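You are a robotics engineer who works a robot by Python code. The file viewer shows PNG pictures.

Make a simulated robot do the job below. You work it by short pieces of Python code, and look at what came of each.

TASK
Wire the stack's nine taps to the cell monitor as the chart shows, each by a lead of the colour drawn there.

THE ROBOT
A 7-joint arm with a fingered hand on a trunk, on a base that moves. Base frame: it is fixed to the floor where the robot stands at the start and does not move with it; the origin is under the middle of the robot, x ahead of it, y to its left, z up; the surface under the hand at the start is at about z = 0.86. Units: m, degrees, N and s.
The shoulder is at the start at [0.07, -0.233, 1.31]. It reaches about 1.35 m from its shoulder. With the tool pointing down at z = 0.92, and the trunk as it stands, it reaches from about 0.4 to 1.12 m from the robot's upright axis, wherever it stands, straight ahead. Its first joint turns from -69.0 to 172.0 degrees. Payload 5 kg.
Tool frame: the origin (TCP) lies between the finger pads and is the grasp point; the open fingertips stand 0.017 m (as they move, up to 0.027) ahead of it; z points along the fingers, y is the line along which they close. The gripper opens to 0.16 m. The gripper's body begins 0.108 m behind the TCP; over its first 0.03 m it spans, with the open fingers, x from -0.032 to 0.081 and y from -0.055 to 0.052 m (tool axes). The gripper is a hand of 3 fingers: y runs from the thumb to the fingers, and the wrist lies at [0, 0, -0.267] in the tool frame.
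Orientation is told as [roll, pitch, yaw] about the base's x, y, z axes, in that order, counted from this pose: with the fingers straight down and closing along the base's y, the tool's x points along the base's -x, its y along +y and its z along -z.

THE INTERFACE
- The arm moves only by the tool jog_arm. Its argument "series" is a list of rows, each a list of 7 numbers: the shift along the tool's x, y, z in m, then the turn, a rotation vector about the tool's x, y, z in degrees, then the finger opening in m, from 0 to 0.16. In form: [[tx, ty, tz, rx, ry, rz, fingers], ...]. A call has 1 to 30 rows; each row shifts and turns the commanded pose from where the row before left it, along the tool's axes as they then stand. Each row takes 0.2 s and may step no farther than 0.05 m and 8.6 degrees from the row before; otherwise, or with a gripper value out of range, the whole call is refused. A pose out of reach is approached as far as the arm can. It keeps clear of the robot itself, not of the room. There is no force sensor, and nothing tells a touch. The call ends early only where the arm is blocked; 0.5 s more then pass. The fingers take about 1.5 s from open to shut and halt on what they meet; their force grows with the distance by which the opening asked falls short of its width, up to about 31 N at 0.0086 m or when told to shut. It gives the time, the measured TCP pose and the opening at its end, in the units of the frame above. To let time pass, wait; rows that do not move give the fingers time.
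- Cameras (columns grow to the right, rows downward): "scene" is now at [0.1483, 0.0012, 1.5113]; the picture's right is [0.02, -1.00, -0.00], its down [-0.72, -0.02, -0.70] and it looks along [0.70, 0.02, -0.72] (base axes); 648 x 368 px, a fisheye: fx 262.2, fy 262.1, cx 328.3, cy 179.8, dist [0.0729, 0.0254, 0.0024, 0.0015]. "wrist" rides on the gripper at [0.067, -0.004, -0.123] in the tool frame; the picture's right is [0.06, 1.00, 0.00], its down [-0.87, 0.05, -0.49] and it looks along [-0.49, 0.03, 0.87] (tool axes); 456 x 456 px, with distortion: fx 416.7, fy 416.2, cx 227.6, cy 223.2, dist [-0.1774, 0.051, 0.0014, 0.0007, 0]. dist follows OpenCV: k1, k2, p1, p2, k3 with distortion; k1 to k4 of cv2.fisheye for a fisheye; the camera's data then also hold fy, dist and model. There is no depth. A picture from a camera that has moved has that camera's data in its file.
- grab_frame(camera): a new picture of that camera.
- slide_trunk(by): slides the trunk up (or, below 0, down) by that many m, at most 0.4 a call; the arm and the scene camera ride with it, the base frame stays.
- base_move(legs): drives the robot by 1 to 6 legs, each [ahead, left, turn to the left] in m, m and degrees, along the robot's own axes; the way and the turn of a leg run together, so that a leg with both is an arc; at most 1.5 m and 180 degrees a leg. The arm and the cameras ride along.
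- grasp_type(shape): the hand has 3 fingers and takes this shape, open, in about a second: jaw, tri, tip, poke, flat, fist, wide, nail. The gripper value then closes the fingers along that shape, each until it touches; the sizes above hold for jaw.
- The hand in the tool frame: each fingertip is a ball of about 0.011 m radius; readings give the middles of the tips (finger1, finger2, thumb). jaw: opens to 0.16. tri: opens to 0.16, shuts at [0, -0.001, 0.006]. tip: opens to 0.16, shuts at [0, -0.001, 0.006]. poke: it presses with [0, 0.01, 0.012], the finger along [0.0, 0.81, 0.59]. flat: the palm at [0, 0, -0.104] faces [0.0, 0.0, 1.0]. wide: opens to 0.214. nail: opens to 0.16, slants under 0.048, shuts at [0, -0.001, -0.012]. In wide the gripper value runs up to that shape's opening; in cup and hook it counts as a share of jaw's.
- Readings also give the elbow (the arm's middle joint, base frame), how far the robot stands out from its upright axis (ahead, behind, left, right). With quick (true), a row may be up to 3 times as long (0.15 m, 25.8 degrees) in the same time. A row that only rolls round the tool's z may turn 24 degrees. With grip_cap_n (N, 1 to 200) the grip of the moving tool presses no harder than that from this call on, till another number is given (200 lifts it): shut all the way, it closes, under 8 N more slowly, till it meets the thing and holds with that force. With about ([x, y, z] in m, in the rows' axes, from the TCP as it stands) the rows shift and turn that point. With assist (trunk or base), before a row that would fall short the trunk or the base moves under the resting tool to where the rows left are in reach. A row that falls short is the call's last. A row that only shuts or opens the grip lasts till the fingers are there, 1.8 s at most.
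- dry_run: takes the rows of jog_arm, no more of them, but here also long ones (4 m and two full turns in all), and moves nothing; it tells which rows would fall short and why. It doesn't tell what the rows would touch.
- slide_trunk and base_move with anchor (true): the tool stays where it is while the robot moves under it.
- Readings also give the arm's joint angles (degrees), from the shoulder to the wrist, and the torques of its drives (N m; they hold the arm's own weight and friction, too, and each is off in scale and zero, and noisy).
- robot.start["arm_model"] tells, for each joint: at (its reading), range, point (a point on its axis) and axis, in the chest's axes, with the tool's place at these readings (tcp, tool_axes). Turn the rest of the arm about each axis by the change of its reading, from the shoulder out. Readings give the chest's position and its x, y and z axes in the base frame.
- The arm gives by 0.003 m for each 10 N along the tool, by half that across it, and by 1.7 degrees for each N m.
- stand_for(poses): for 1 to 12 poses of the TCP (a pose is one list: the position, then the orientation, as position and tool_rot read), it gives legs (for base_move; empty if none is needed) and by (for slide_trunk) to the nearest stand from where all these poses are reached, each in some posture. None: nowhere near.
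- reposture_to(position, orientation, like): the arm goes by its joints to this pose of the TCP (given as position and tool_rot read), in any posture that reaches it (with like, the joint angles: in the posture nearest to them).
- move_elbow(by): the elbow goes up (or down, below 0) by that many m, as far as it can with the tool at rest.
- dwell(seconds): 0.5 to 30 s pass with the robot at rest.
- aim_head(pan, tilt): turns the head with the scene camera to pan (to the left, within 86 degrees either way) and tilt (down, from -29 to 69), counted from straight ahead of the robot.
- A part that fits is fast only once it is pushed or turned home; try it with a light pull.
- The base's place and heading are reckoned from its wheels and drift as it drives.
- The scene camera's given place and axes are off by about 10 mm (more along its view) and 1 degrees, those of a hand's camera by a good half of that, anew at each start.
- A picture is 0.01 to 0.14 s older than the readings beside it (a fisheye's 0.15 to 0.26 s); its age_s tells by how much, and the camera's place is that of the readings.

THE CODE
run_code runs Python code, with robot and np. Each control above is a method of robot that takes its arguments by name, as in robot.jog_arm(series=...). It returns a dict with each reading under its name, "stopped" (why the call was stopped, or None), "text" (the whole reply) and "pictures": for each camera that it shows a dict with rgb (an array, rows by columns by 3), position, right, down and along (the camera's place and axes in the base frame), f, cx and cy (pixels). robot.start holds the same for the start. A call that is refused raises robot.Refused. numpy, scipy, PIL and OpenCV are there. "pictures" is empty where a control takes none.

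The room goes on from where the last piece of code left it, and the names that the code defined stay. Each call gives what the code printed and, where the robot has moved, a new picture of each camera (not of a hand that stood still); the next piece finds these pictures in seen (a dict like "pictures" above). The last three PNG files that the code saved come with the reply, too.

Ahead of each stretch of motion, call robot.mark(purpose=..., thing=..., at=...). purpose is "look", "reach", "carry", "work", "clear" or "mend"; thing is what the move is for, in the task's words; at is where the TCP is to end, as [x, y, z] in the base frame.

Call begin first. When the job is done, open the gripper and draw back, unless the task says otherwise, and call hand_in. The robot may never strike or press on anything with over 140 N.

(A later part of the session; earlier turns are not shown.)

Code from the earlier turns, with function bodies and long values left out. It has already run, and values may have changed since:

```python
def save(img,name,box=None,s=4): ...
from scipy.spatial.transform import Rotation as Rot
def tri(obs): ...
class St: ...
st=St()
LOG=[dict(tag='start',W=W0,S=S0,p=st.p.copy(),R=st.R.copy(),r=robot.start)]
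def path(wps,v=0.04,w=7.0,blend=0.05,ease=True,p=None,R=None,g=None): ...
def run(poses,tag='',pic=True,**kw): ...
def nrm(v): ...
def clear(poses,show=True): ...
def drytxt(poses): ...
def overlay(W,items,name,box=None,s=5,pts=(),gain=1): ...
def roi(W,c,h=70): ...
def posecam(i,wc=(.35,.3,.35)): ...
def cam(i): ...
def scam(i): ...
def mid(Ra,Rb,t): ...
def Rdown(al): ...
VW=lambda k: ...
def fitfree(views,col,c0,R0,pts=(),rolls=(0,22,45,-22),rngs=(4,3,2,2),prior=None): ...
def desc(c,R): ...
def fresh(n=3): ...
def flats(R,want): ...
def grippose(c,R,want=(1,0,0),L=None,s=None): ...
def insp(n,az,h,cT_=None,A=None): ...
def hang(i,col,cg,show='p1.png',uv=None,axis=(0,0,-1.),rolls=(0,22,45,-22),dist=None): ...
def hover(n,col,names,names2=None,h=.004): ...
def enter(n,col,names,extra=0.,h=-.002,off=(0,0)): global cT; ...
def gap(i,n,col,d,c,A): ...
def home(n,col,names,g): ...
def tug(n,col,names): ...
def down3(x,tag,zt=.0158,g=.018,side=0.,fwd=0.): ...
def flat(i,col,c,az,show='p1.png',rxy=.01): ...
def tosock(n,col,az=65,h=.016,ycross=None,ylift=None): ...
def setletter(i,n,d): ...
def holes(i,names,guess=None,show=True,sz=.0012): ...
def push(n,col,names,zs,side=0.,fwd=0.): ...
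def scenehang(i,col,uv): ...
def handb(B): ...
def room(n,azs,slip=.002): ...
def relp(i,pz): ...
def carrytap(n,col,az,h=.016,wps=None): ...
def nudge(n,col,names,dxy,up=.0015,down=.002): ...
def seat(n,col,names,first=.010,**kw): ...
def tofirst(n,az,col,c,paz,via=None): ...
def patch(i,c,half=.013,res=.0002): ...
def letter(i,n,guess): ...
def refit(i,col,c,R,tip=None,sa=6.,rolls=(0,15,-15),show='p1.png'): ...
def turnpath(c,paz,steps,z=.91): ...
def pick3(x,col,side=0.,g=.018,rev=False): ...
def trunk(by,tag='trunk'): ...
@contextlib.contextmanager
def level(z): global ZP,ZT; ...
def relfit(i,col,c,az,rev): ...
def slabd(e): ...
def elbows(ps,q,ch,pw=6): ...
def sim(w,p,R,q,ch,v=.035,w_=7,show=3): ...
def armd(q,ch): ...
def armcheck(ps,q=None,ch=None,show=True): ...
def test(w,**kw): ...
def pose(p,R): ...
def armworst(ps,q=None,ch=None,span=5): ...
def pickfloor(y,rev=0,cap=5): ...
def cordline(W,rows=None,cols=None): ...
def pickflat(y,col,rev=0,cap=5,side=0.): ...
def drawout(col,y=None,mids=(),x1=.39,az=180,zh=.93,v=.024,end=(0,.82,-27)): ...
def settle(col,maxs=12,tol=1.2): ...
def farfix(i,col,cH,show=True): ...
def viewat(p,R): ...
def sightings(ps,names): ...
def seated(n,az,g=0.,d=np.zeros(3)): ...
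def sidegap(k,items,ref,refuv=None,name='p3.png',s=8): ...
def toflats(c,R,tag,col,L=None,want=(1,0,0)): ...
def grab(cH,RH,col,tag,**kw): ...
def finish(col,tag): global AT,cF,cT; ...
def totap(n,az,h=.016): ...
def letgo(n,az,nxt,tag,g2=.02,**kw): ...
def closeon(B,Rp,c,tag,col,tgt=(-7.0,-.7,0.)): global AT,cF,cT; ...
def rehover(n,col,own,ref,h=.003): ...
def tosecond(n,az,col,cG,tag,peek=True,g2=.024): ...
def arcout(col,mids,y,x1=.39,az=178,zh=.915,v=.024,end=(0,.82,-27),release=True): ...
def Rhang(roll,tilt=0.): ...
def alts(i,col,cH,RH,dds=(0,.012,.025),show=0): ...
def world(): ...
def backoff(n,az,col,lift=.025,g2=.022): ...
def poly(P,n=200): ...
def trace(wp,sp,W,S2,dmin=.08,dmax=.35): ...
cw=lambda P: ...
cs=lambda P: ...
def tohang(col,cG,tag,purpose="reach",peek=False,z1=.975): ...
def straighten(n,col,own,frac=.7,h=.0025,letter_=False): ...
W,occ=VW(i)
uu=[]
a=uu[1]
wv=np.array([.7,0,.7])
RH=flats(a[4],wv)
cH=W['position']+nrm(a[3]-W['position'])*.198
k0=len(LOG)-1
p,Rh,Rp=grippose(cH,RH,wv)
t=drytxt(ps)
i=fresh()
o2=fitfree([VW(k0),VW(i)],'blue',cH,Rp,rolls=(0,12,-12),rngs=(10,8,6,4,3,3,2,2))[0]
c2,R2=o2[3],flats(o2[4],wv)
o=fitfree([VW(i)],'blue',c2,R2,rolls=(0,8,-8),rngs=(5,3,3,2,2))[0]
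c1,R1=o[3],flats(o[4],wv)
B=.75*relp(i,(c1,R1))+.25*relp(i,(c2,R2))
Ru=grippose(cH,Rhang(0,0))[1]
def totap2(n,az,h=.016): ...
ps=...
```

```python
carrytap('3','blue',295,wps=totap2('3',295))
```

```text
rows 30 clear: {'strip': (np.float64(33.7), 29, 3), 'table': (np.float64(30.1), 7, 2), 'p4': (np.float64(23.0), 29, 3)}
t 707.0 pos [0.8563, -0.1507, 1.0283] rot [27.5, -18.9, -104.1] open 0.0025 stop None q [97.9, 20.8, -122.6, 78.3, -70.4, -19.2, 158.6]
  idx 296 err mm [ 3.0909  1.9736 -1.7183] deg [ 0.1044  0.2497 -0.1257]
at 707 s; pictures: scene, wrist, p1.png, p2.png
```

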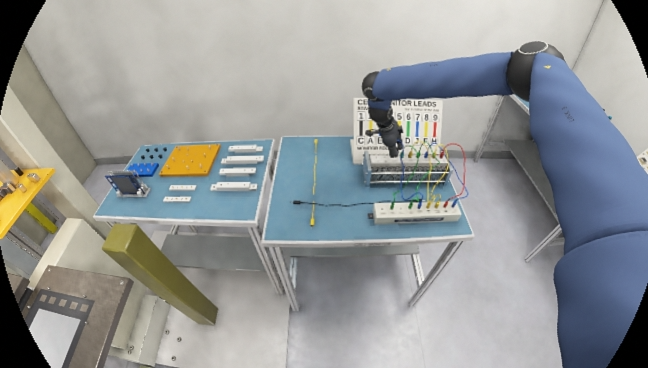

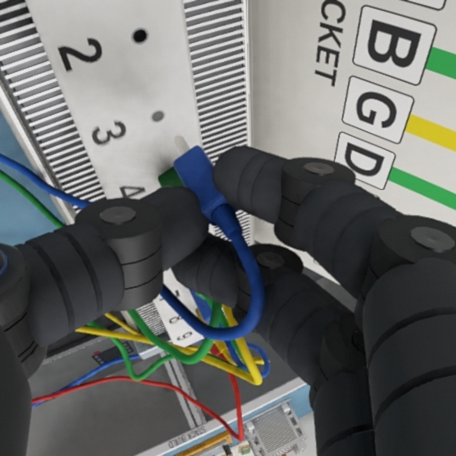

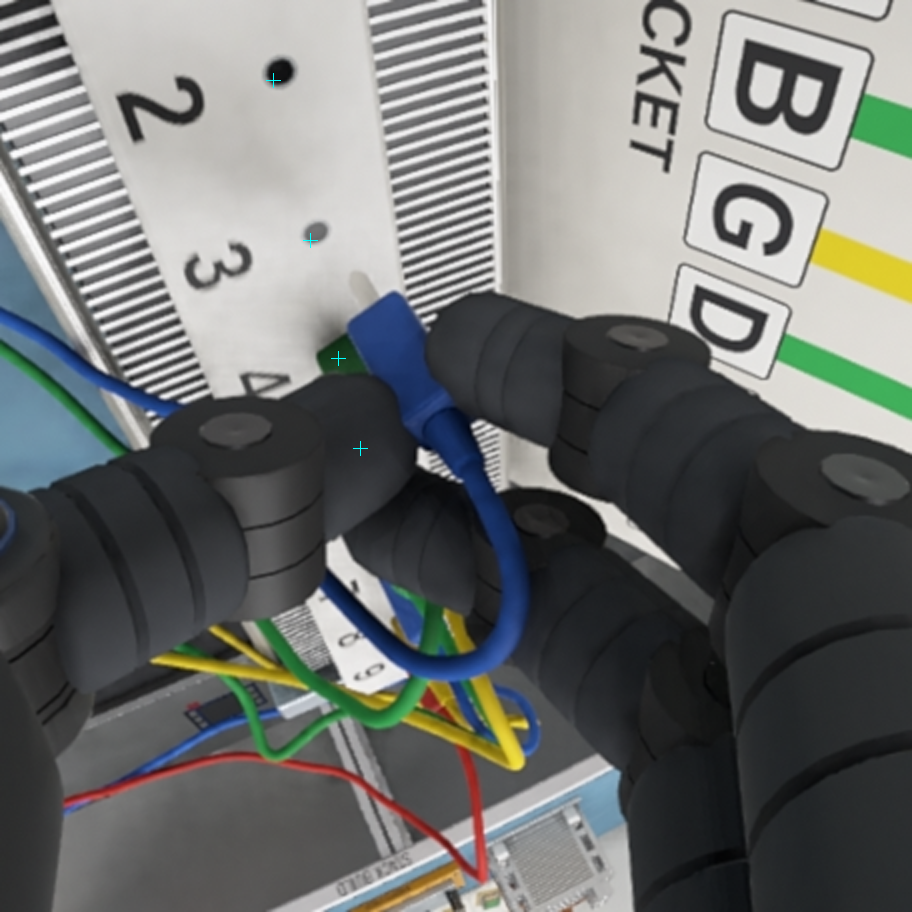

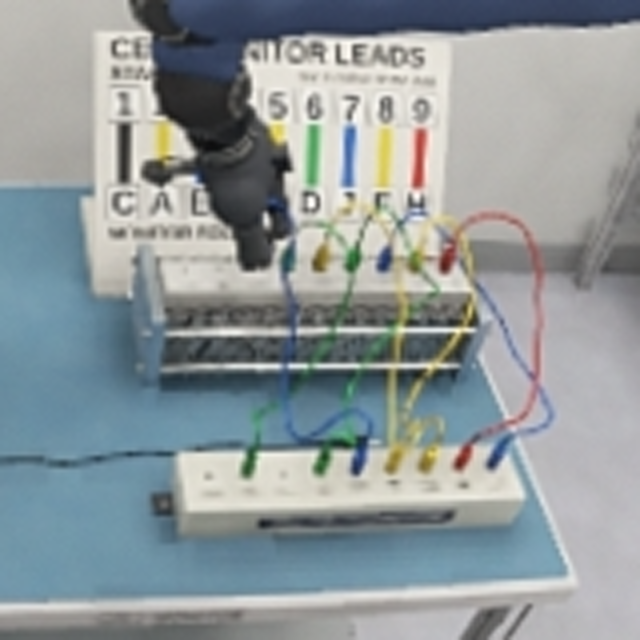

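```python
hover('3','blue','23')
```

```text
2 [139.6  35.6] area 145 contrast 183
   3 [157.5 115.9] area 98 contrast 109
  offset mm [ 1.42  1.23 -0.18] res [[0.0, -0.1], [-0.0, 0.1]]
in hand 0.24 [57] [10.8 -0.2  7.9] axis [ 0.283 -0.413  0.866] turn [ 0.5 -3.3  0.1] tip [ 18.8 -11.9  32.5] balls [[-5.4, 11.6, 1.7], [-3.9, -15.4, 0.8]]
tip-hole mm [ 2.3  0.6 16.2] tilt deg [ 1.1 -2.9]
rows 3 clear: {'stack': (np.float64(31.5), 2, 3), 'strip': (np.float64(21.5), 2, 3), 'p5': (np.float64(33.9), 2, 2), 'p4': (np.float64(9.7), 2, 2)}
t 708.0 pos [0.8541, -0.1544, 1.0162] rot [25.5, -16.7, -103.5] open 0.0025 stop None q [97.1, 22.3, -121.8, 78.1, -68.8, -17.8, 157.1]
  idx 297 err mm [ 2.384   0.9315 -1.4482] deg [-0.1794  0.4372 -0.12  ]
   2 [155.7  40.5] area 155 contrast 187
   3 [172.3 126. ] area 77 contrast 154
  offset mm [-0.01  1.13 -0.19] res [[-0.4, -0.0], [0.8, 0.0]]
in hand 0.22 [60] [10.2 -0.2 10.1] axis [ 0.28  -0.418  0.864] turn [ 0.9  0.1 -0.3] tip [ 18.1 -12.   34.6] balls [[-7.2, 11.6, 0.1], [-5.5, -15.5, -0.4]]
tip-hole mm [-0.1 -2.7  3.5] tilt deg [-0.3 -0.3]
at 708 s; pictures: scene, wrist, p1.png
```

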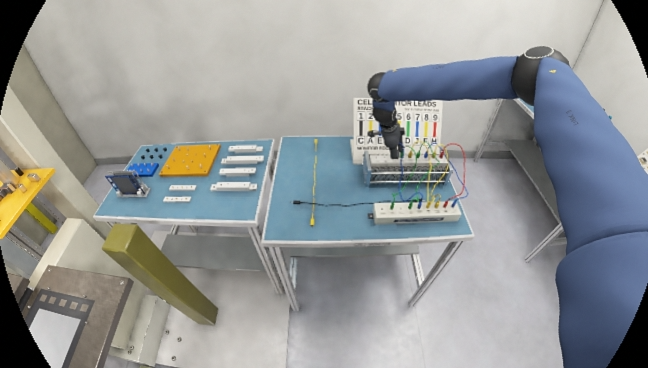

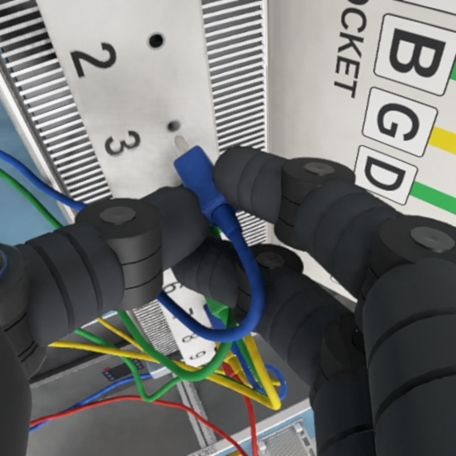

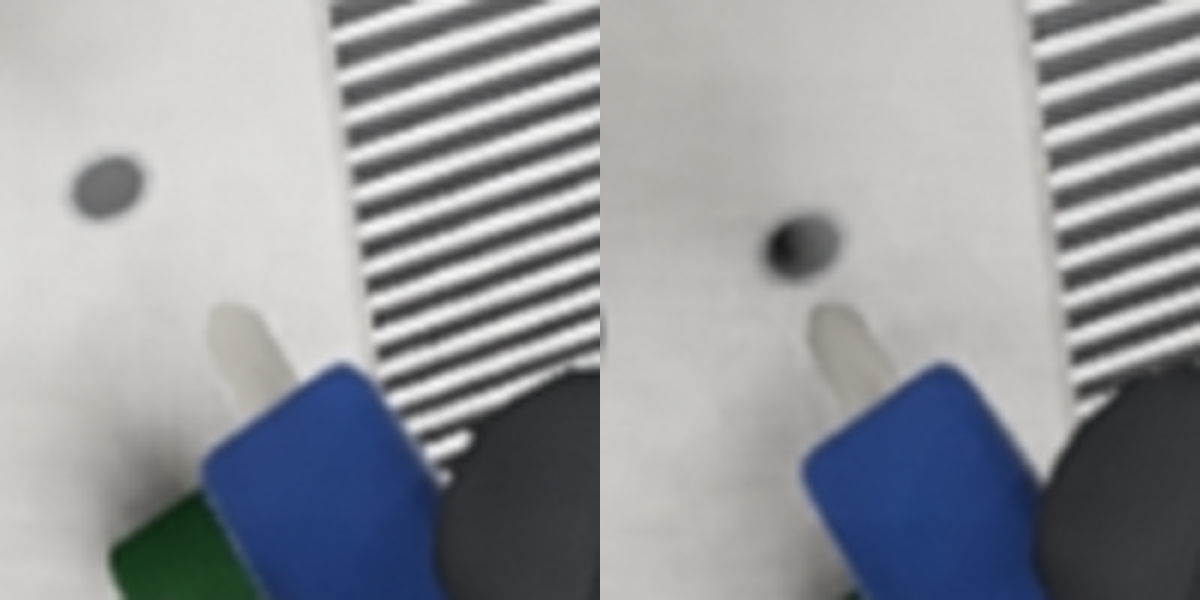

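```python
rehover('3','blue','23','2')
```

```text
tip-hole mm [-0.1 -2.7  3.5] tilt deg [-0.3 -0.3]
t 708.5 pos [0.8529, -0.1517, 1.0162] rot [25.7, -16.7, -103.7] open 0.0025 stop None q [97.0, 22.1, -121.7, 78.0, -68.9, -17.8, 157.2]
  idx 298 err mm [ 1.1173  0.9509 -0.9374] deg [-0.2237  0.2512 -0.263 ]
   2 [157.1  48.8] area 154 contrast 176
   3 [174.4 132.3] area 90 contrast 134
  offset mm [ 0.22  0.92 -0.16] res [[-0.1, -0.0], [0.1, 0.0]]
in hand 0.2 [60] [10.2 -0.2 10. ] axis [ 0.277 -0.415  0.866] turn [ 0.1 -0.3  0. ] tip [ 18.1 -12.   34.6] balls [[-7.1, 11.6, 0.2], [-5.5, -15.4, -0.3]]
tip-hole mm [-0.1 -0.   3. ] tilt deg [-0.1 -0.5]
tip-hole mm [-0.1 -0.   3. ] tilt deg [-0.1 -0.5]
move [ 0.1  0.  -5. ]
t 709.4 pos [0.8549, -0.1524, 1.011] rot [25.7, -16.7, -103.7] open 0.0025 stop None q [96.7, 22.0, -121.7, 77.7, -68.6, -18.0, 157.0]
  idx 299 err mm [ 3.0516  0.23   -1.1697] deg [-0.2237  0.2512 -0.263 ]
   2 [160.   53.5] area 159 contrast 179
  offset mm [ 0.32  1.08 -0.  ] res [[-0.0, 0.0]]
in hand 0.2 [62] [10.2 -0.2 10.1] axis [ 0.303 -0.425  0.853] turn [0.1 1.8 0.3] tip [ 18.8 -12.3  34.2] balls [[-7.1, 11.7, -0.1], [-5.6, -15.4, -0.5]]
[[0.0148, 0.012, 0.0062], [-0.0151, -0.0012, 0.0023], [0.0, -0.0103, 0.0021]] [62.44, 3.61, 8.87, -4.7, 0.65, -1.33, 0.37]
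at 709 s; pictures: scene, wrist, p1.png
```

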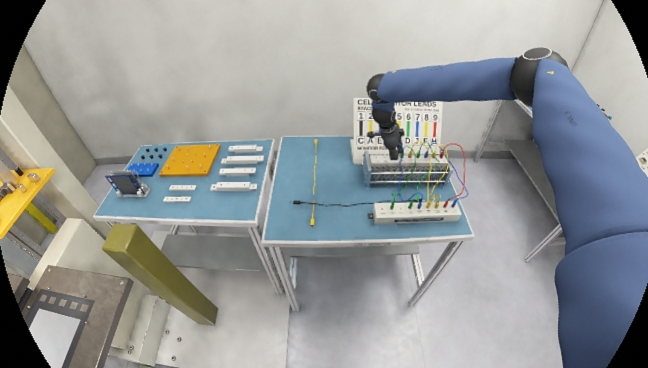

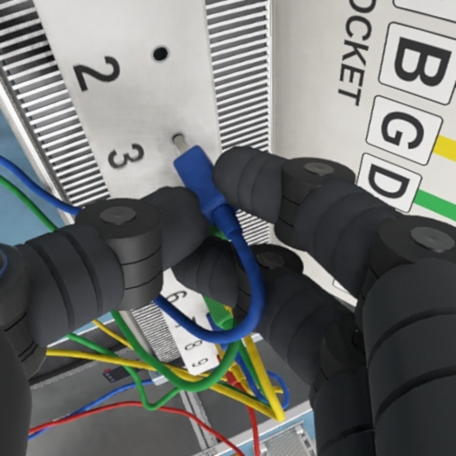

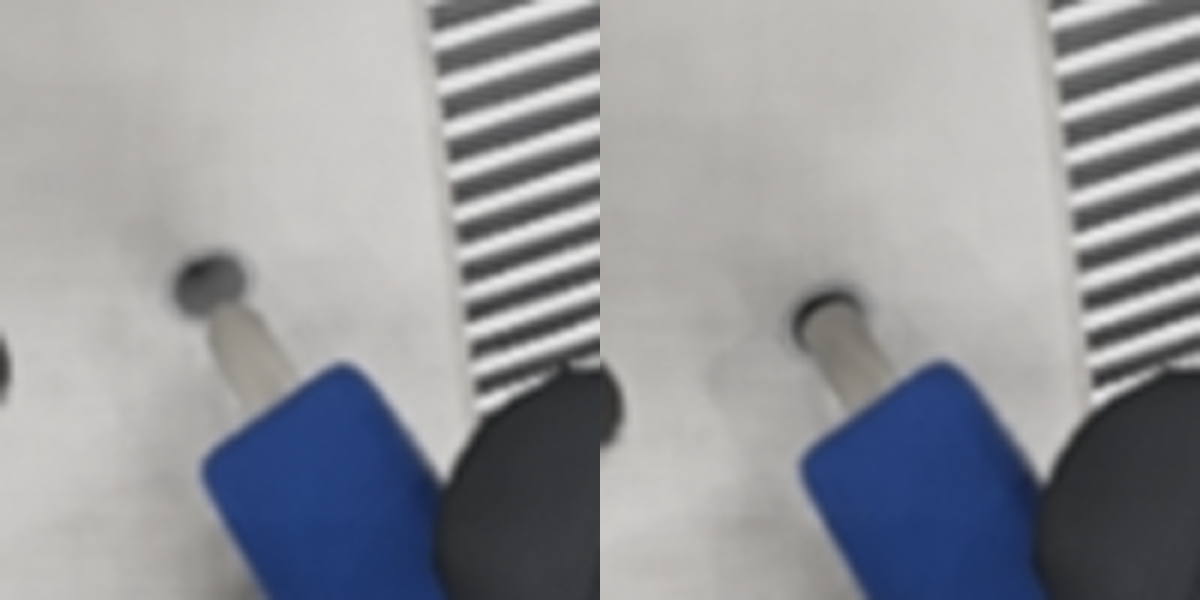

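```python
def seat2(n,col,ref,first=.011,extra=.0008,**kw):
    g=push(n,col,ref,(first*.27,first*.64,first),**kw)
    if .002<g<.009:
        g=home(n,col,ref,g+extra);lag=posecam(len(LOG)-1)[1][2]-st.p[2];print('lag',lag)
        if g<.0012 and lag>.007: g=tug(n,col,ref)
    return g
g=seat2('3','blue','2');print(g)
```

```text
t 710.3 pos [0.8538, -0.1533, 1.0036] rot [25.9, -16.6, -103.7] open 0.0024 stop None q [96.0, 22.1, -121.6, 77.5, -68.1, -18.6, 156.9]
  idx 300 err mm [ 1.9516 -0.67    2.4303] deg [-0.1716  0.0414 -0.206 ]
[[0.0153, 0.0129, 0.0075], [-0.0151, -0.0012, 0.0023], [0.0003, -0.0083, 0.0026]] [57.17, 2.18, 7.04, -4.04, 0.64, -0.54, 0.3]
gap mm 6.8 tilt [-1.1  0.2] lat [0.1 0.2] 0.14 [35] 16
t 711.4 pos [0.8536, -0.1514, 0.994] rot [26.0, -16.2, -103.7] open 0.0036 stop None q [94.0, 22.9, -118.4, 76.7, -69.1, -20.7, 155.4]
  idx 301 err mm [1.7516 1.23   8.4219] deg [ 0.1947 -0.1459 -0.1779]
[[0.015, 0.0133, 0.0068], [-0.0153, 0.0, 0.002], [0.0002, -0.0083, 0.0009]] [43.24, 2.37, 3.96, -4.67, 2.66, 0.29, 0.25]
gap mm -0.1 tilt [-0.3 -0.7] lat [0.3 0.3] 0.14 [30] 14
lag 0.007626189350556367
t 712.2 pos [0.853, -0.1515, 0.9963] rot [25.7, -16.4, -103.4] open 0.0035 stop None q [94.2, 23.1, -118.2, 77.1, -69.7, -20.6, 155.4]
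  idx 302 err mm [1.1516 1.13   0.8   ] deg [0.0675 0.181  0.0375]
[62.45, 3.84, 9.25, -5.98, 0.66, -1.23, 0.4]
gap mm 1.1 tilt [ 0.3 -0.5] lat [0.  1.1] 0.1 [33] 15
0.0011345154490268927
at 712 s; pictures: scene, wrist, p2.png, p1.png
```

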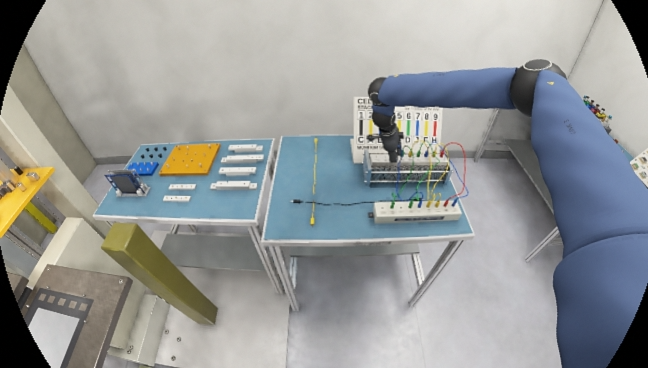

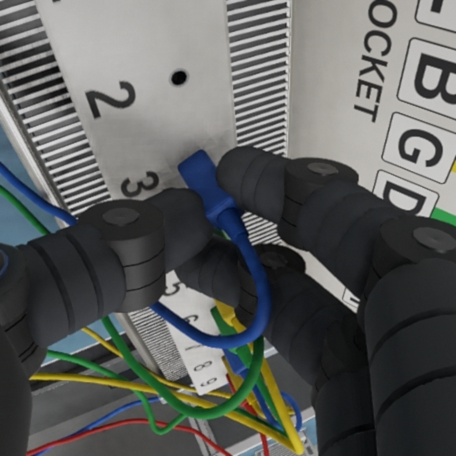

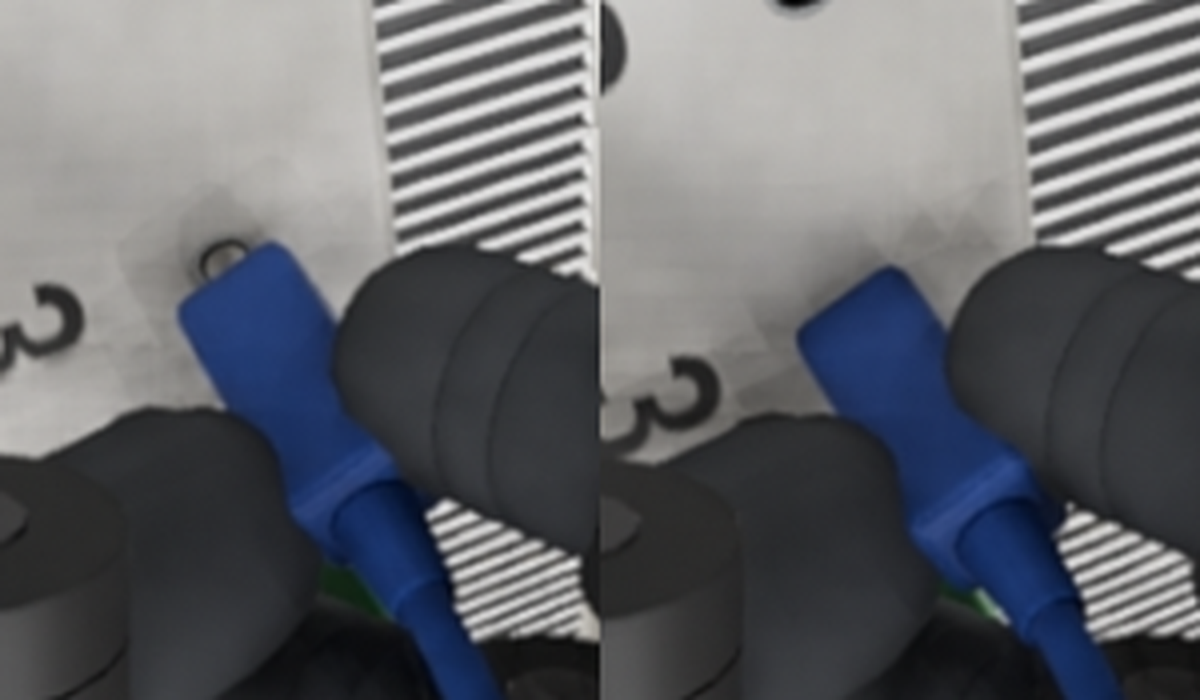

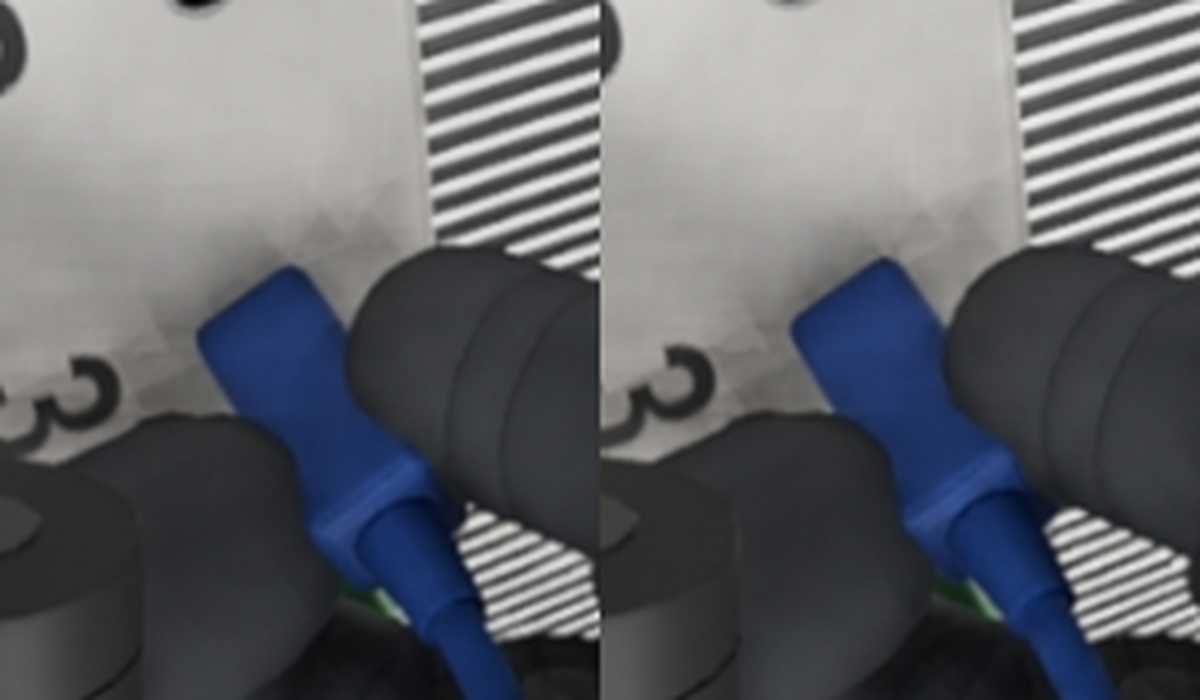

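```python
x,y=tofirst('3',295,'yellow',[0.5924,0.1758],180,via=[((.78,-.04,1.075),mid(st.R,Rdown(180),.25),.019),((.615,.14,.975),Rdown(180),.019)])
```

```text
t 714.5 pos [0.839, -0.1211, 1.0431] rot [25.8, -16.5, -103.7] open 0.0197 stop None q [96.9, 22.2, -116.4, 80.7, -74.4, -19.8, 159.5]
  idx 303 err mm [2.064  0.0773 0.6983] deg [-0.0518  0.1111 -0.2343]
rows 18 clear: {'table': (np.float64(31.6), 17, 1)}
t 718.4 pos [0.5952, 0.1767, 0.9103] rot [0.0, 0.2, -0.2] open 0.0196 stop None q [92.3, 9.2, -119.1, 92.2, -61.3, 1.2, 82.9]
  idx 304 err mm [ 4.3 -1.1  0.3] deg [ 0.0003  0.2    -0.2   ]
flat [  0.5935   0.1762 180.885 ] [121] 0.49 score 1.00 | free z [  0.5924   0.1762   0.8709 181.0251] 0.26
at 718 s; pictures: scene, wrist, p2.png, p3.png, p1.png
```

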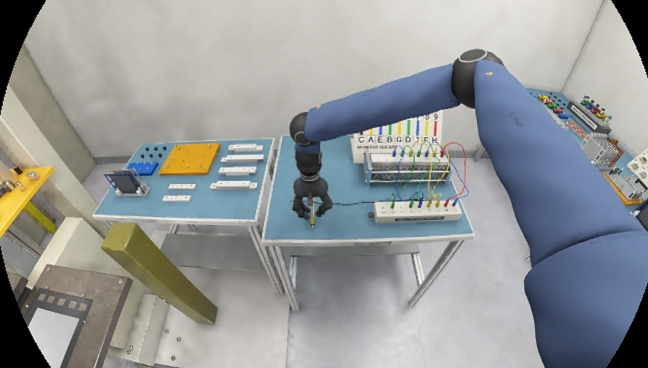

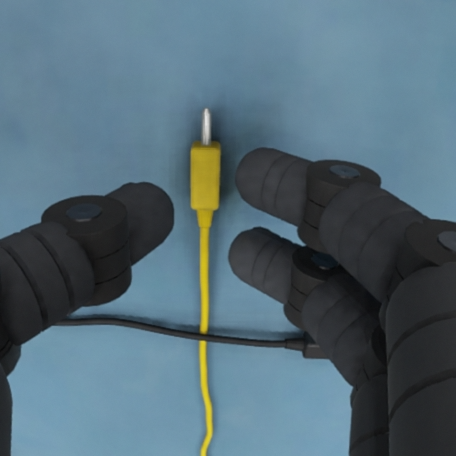

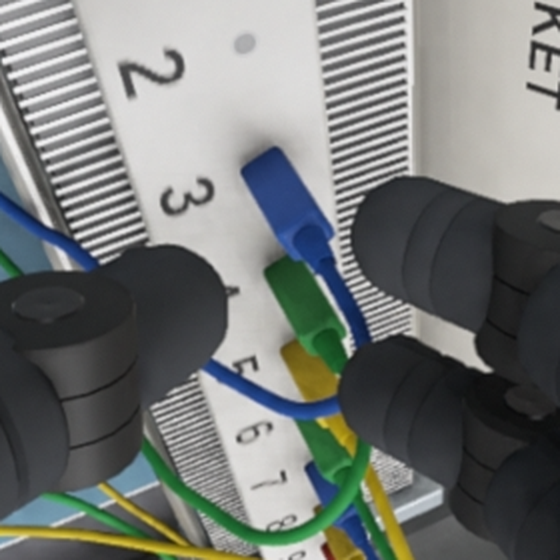

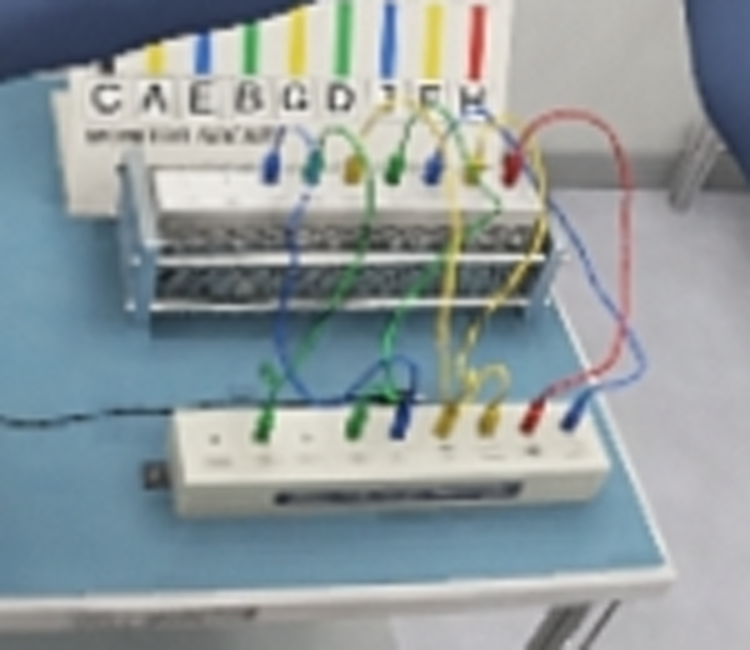

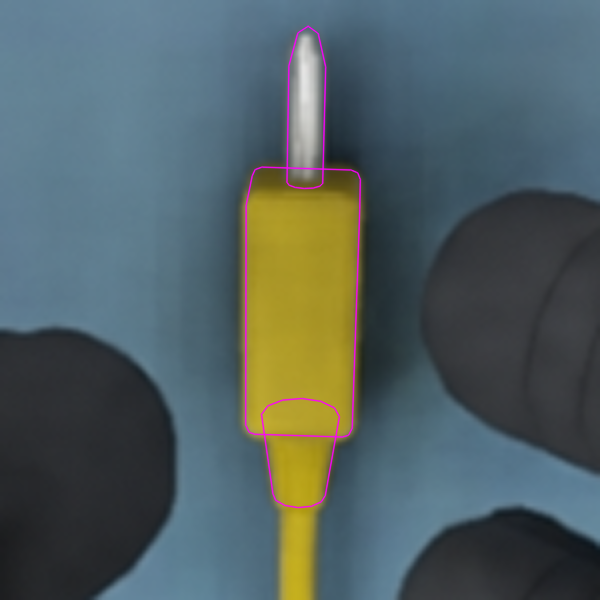

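```python
ok=pick3(x,'yellow')
```

```text
rows 4 clear: {'table': (np.float64(-1.3), 3, 1)}
t 719.6 pos [0.5937, 0.1779, 0.8787] rot [-0.3, 0.5, 0.9] open 0.0193 stop None q [89.9, 8.3, -120.0, 89.9, -60.3, 0.1, 80.6]
  idx 305 err mm [2.5857 0.585  1.5567] deg [-0.3078  0.4953  0.0163]
[[0.0144, 0.0186, 0.0063], [-0.0151, 0.0189, 0.0063], [0.0003, -0.0227, 0.0053]] ball heights [ 9.6  9.4 10.7]
flat [  0.5935   0.1757 181.1123] [141] 0.19 score 0.89 | free z [  0.5936   0.1757   0.8674 181.1098] 0.2
[[15.0, -20.5, 4.0], [-14.5, -20.7, 3.8], [1.0, 20.8, 5.1]]
axial 0.5 height -0.8 lateral -0.6
t 720.7 pos [0.5939, 0.1771, 0.8796] rot [-0.1, 0.3, 1.0] open 0.0079 stop None q [90.0, 8.4, -120.0, 90.0, -60.2, 0.0, 80.6]
  idx 306 err mm [2.2567 0.1293 2.4567] deg [-0.1049  0.2983  0.1152]
[[0.0158, 0.0138, 0.0068], [-0.0153, 0.0159, 0.0065], [0.0003, -0.0158, 0.0054]] 0.0079
at 721 s; pictures: scene, wrist, p2.png, p1.png
```

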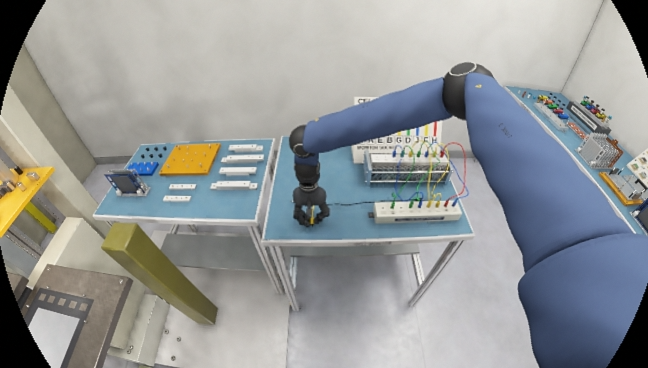

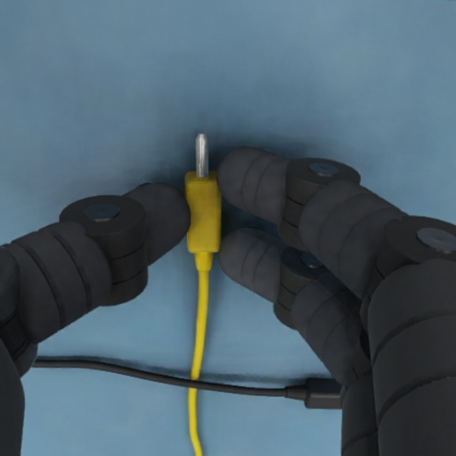

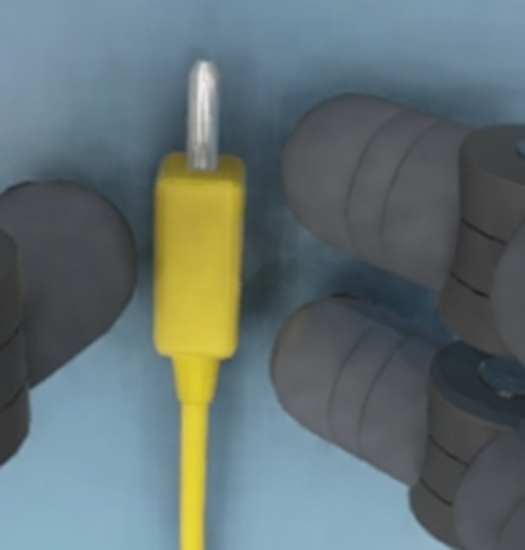

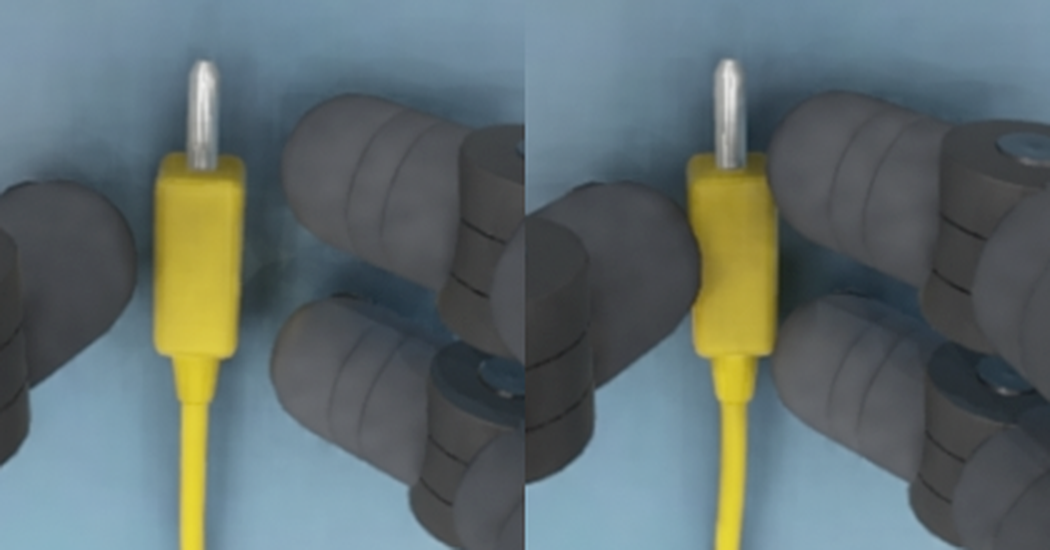

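```python
cg=drawout('yellow',y=.172,zh=.905,x1=.385)
i=settle('yellow');cH,RH=hang(i,'yellow',cg);al=alts(i,'yellow',cH,RH,dds=(-.012,0,.012,.025))
save(LOG[-1]['S']['rgb'],'p3.png',(255,125,485,300),5)
```

```text
rows 15 clear: {'table': (np.float64(10.0), 0, 1)}
t 724.3 pos [0.3838, 0.1714, 0.8217] rot [0.0, -26.7, 0.2] open 0.0075 stop None q [82.8, -2.7, -131.7, 117.5, -71.5, -47.8, 125.0]
  idx 307 err mm [ 2.4 -0.6  1.7] deg [-0.0005  0.3     0.2   ]
[[0.0158, 0.0138, 0.0068], [-0.0153, 0.0159, 0.0065], [0.0003, -0.0158, 0.0054]] 0.0075
t 725.7 pos [0.3838, 0.1716, 0.8217] rot [-0.1, -26.7, 0.2] open 0.0339 stop None q [82.8, -2.7, -131.7, 117.4, -71.6, -47.8, 125.0]
  idx 308 err mm [ 2.4 -0.4  1.7] deg [-0.0897  0.2998  0.1548]
spread px 0.1
   (0.14, [70]) c [0.4819 0.1755 0.727 ] droop 58.6 az 181.3 left [-0.3   0.94  0.17]
   (0.15, [70]) c [0.4811 0.1755 0.7277] droop 59.1 az 181.3 left [-0.29  0.94  0.16]
   (0.16, [70]) c [0.4811 0.1755 0.7277] droop 59.0 az 181.3 left [-0.29  0.94  0.16]
(0.12, [70]) c [0.4817 0.1755 0.7271] droop 59.6 az 181.3 left [-0.3   0.94  0.16]
(0.23, [56]) c [0.4617 0.1753 0.7439] droop 87.0 az 348.7 left [ 0.13  0.99 -0.  ]
(0.24, [43]) c [0.4516 0.1752 0.7498] droop 62.6 az 356.9 left [ 0.04  1.   -0.01]
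at 728 s; pictures: scene, wrist, p1.png, p2.png, p3.png
```

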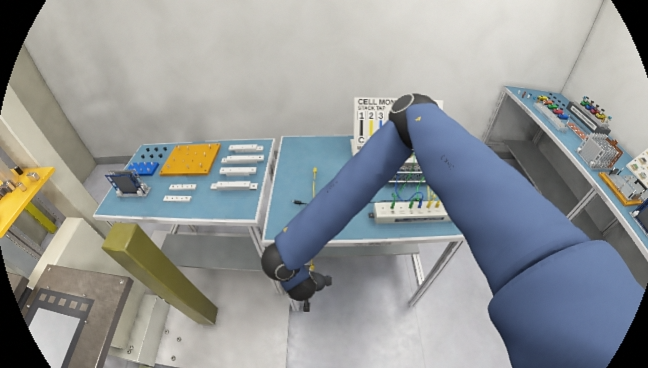

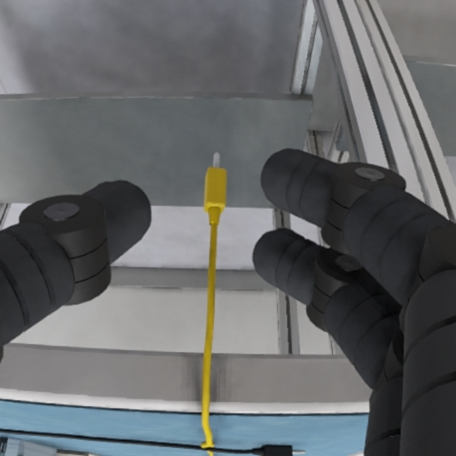

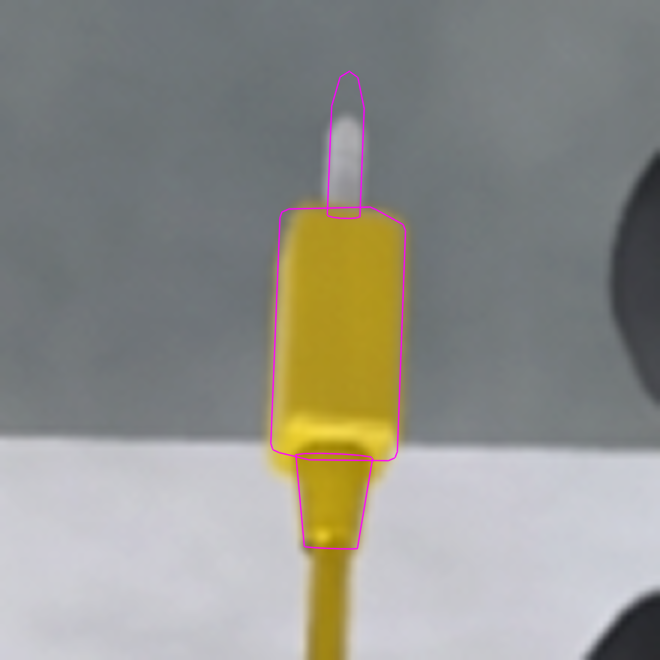

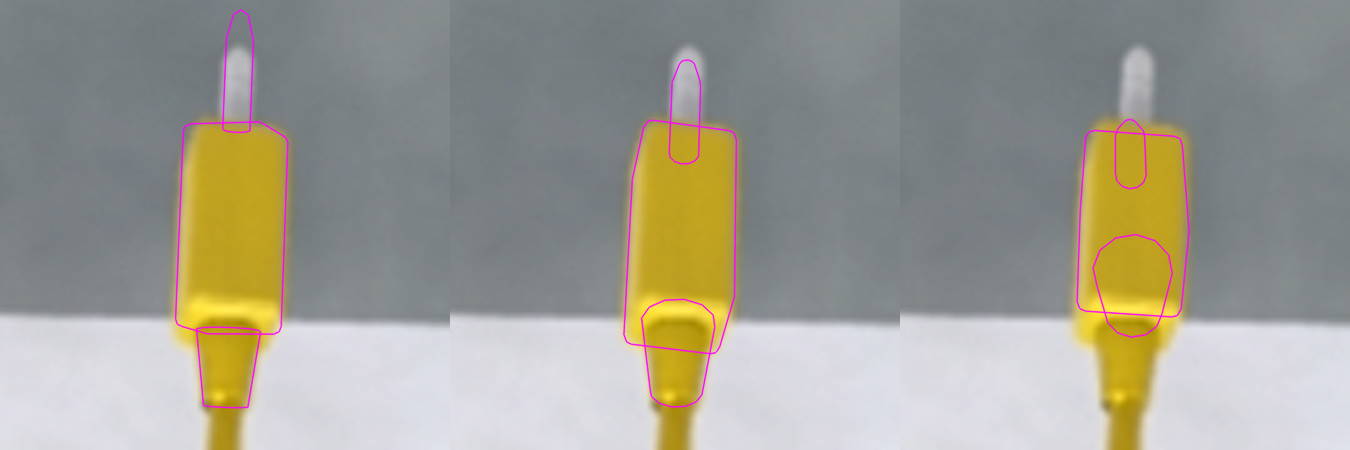

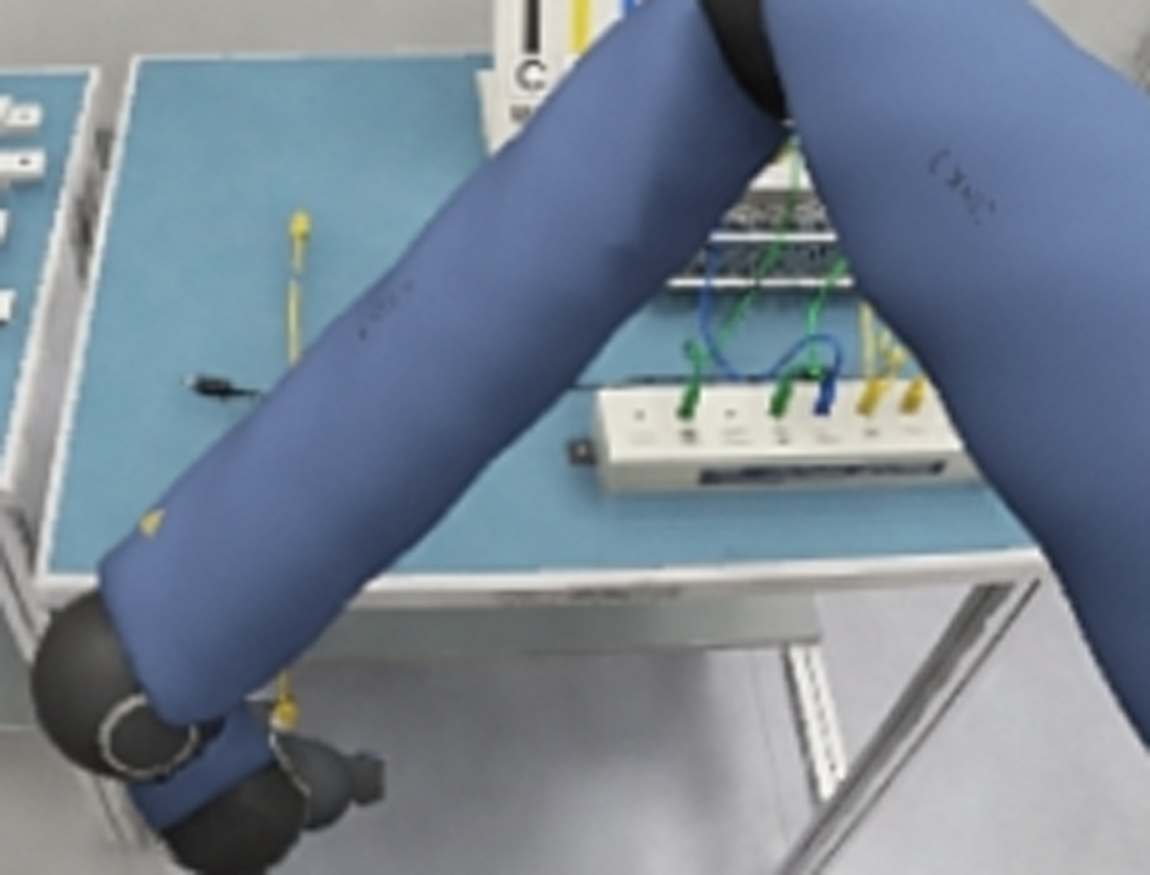

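```python
W=cam(i);b_=roi(W,cH,55);tip=(b_[0]+346/6-.5,b_[1]+116/6-.5);print(tip)
cH,RH=refit(i,'yellow',np.array([.472,.1754,.735]),Rhang(8),tip=tip,rolls=(0,10,-10))
print(tri([(W,(215.5,189)),(scam(i),(311.8,267))]))
```

```text
(np.float64(216.16666666666666), np.float64(151.83333333333334))
   (0.2, [71]) c [0.458  0.1754 0.7471] droop 88.4 az 200.3 left [-0.11  0.99 -0.01]
   (0.2, [71]) c [0.458  0.1754 0.7471] droop 88.4 az 200.3 left [-0.11  0.99 -0.01]
   (0.2, [69]) c [0.4683 0.1753 0.739 ] droop 84.8 az 186.2 left [ 0.18  0.98 -0.03]
   (0.2, [69]) c [0.4681 0.1753 0.7391] droop 84.8 az 186.2 left [ 0.18  0.98 -0.03]
(array([0.4754, 0.1749, 0.7324]), [array([-1.4, -0.3]), array([-0.2, -0. ])])
at 728 s; pictures: p1.png
```

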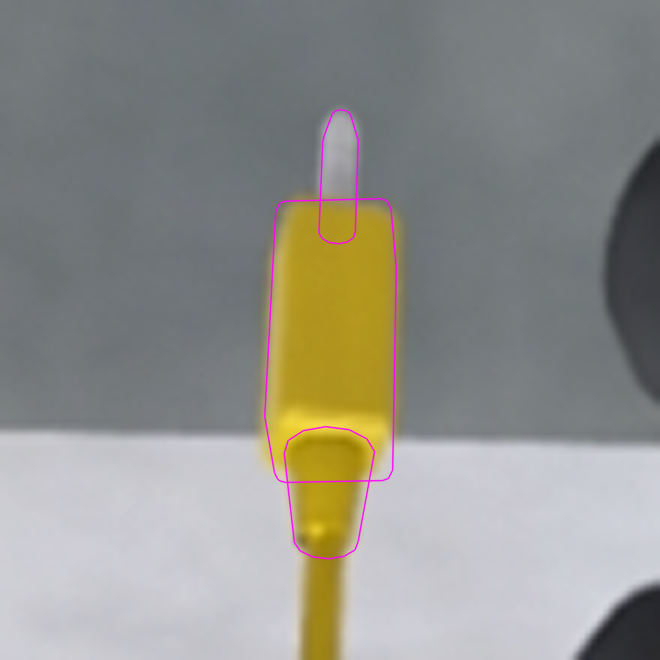

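```python
cH=np.array([.4735,.1753,.7347]);RH=Rhang(8,-1.5)
st.q0=-6;robot.mark(purpose="reach",thing="the yellow plug hanging at the edge",at=list(grippose(cH,RH)[0]))
c1,R1,B=grab(cH,RH,'yellow','y1a')
```

```text
rows 9 clear: {'table': (np.float64(8.2), 8, 2)}
t 730.0 pos [0.4783, 0.1731, 0.75] rot [18.2, -28.2, -39.5] open 0.034 stop None q [73.0, 3.7, -126.3, 102.6, -68.3, -56.7, 139.9]
  idx 310 err mm [2.1068 0.2063 0.2601] deg [-0.1     0.4252 -0.2994]
two (0.23, [69, 139]) c [0.4727 0.1756 0.7353] droop 85.1 az 184.2 left [ 0.13  0.99 -0.02]
one (0.2, [141]) c [0.4708 0.1764 0.7372] droop 85.1 az 184.5 left [ 0.16  0.99 -0.02]
[[-10.1, 29.9, 8.7], [-1.4, -26.7, -0.3]]
shift [-1.6 -2.3 -4.2]
t 732.0 pos [0.4736, 0.1711, 0.7526] rot [18.4, -28.2, -39.4] open 0.0011 stop None q [72.9, 3.8, -126.2, 103.3, -69.1, -57.1, 140.8]
  idx 311 err mm [ 1.793  -0.1916  0.8326] deg [ 0.0357  0.3134 -0.1045]
[[0.0144, 0.0141, 0.0066], [-0.0146, -0.0001, 0.0008], [-0.0004, -0.0094, 0.0039]]
in hand 0.21 [76] [10.9 -0.2  9.6] axis [ 0.403 -0.452  0.796] turn [ 3.6  1.9 -1.2] tip [ 22.3 -13.   32.2] balls [[-7.4, 13.0, 1.0], [-4.9, -14.8, 1.5]]
at 732 s; pictures: scene, wrist, p2.png, p1.png
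```

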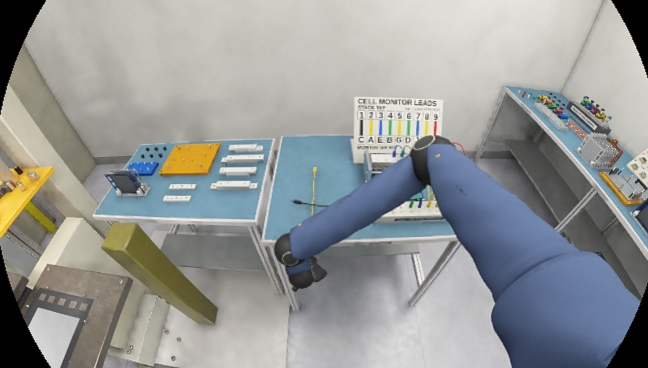

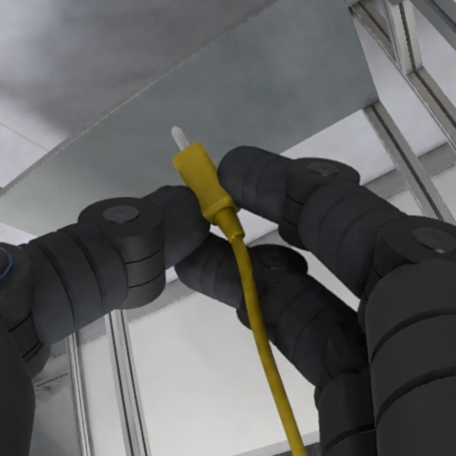

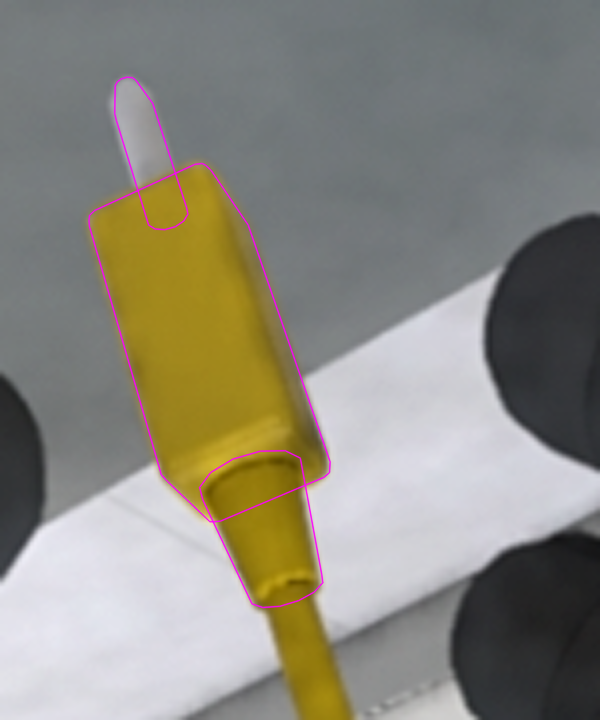

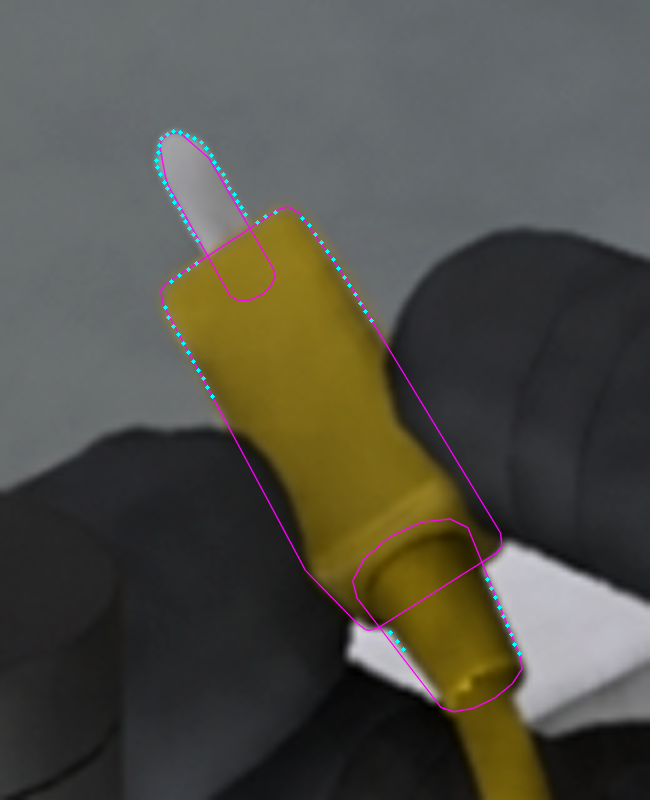

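```python
st.q0=-6.2
room('A',[65,71,76,81])
tosock('A','yellow',az=76,ylift=.19)
```

```text
65 {'panel': [6, 3, 1], 'D': [33, 32, 31], 'B': [1, 3, 4]}
71 {'panel': [6, 3, 1], 'D': [38, 38, 37], 'B': [5, 6, 7]}
76 {'panel': [6, 3, 1], 'D': [43, 43, 42], 'B': [8, 9, 10]}
81 {'panel': [6, 3, 1], 'D': [49, 48, 48], 'B': [11, 12, 13]}
rows 33 clear: {'mon': (np.float64(34.6), 32, 3), 'table': (np.float64(21.7), 0, 2), 'pB': (np.float64(17.7), 32, 3)}
t 740.4 pos [0.6455, -0.091, 0.9629] rot [29.6, -23.4, 38.6] open 0.0006 stop None q [88.3, 48.8, -114.3, 94.1, -38.7, 24.2, 4.9]
  idx 313 err mm [ 1.3402 -2.4531 -1.0647] deg [-0.2394  0.2812 -0.0472]
at 742 s; pictures: scene, wrist, p1.png, p2.png
```

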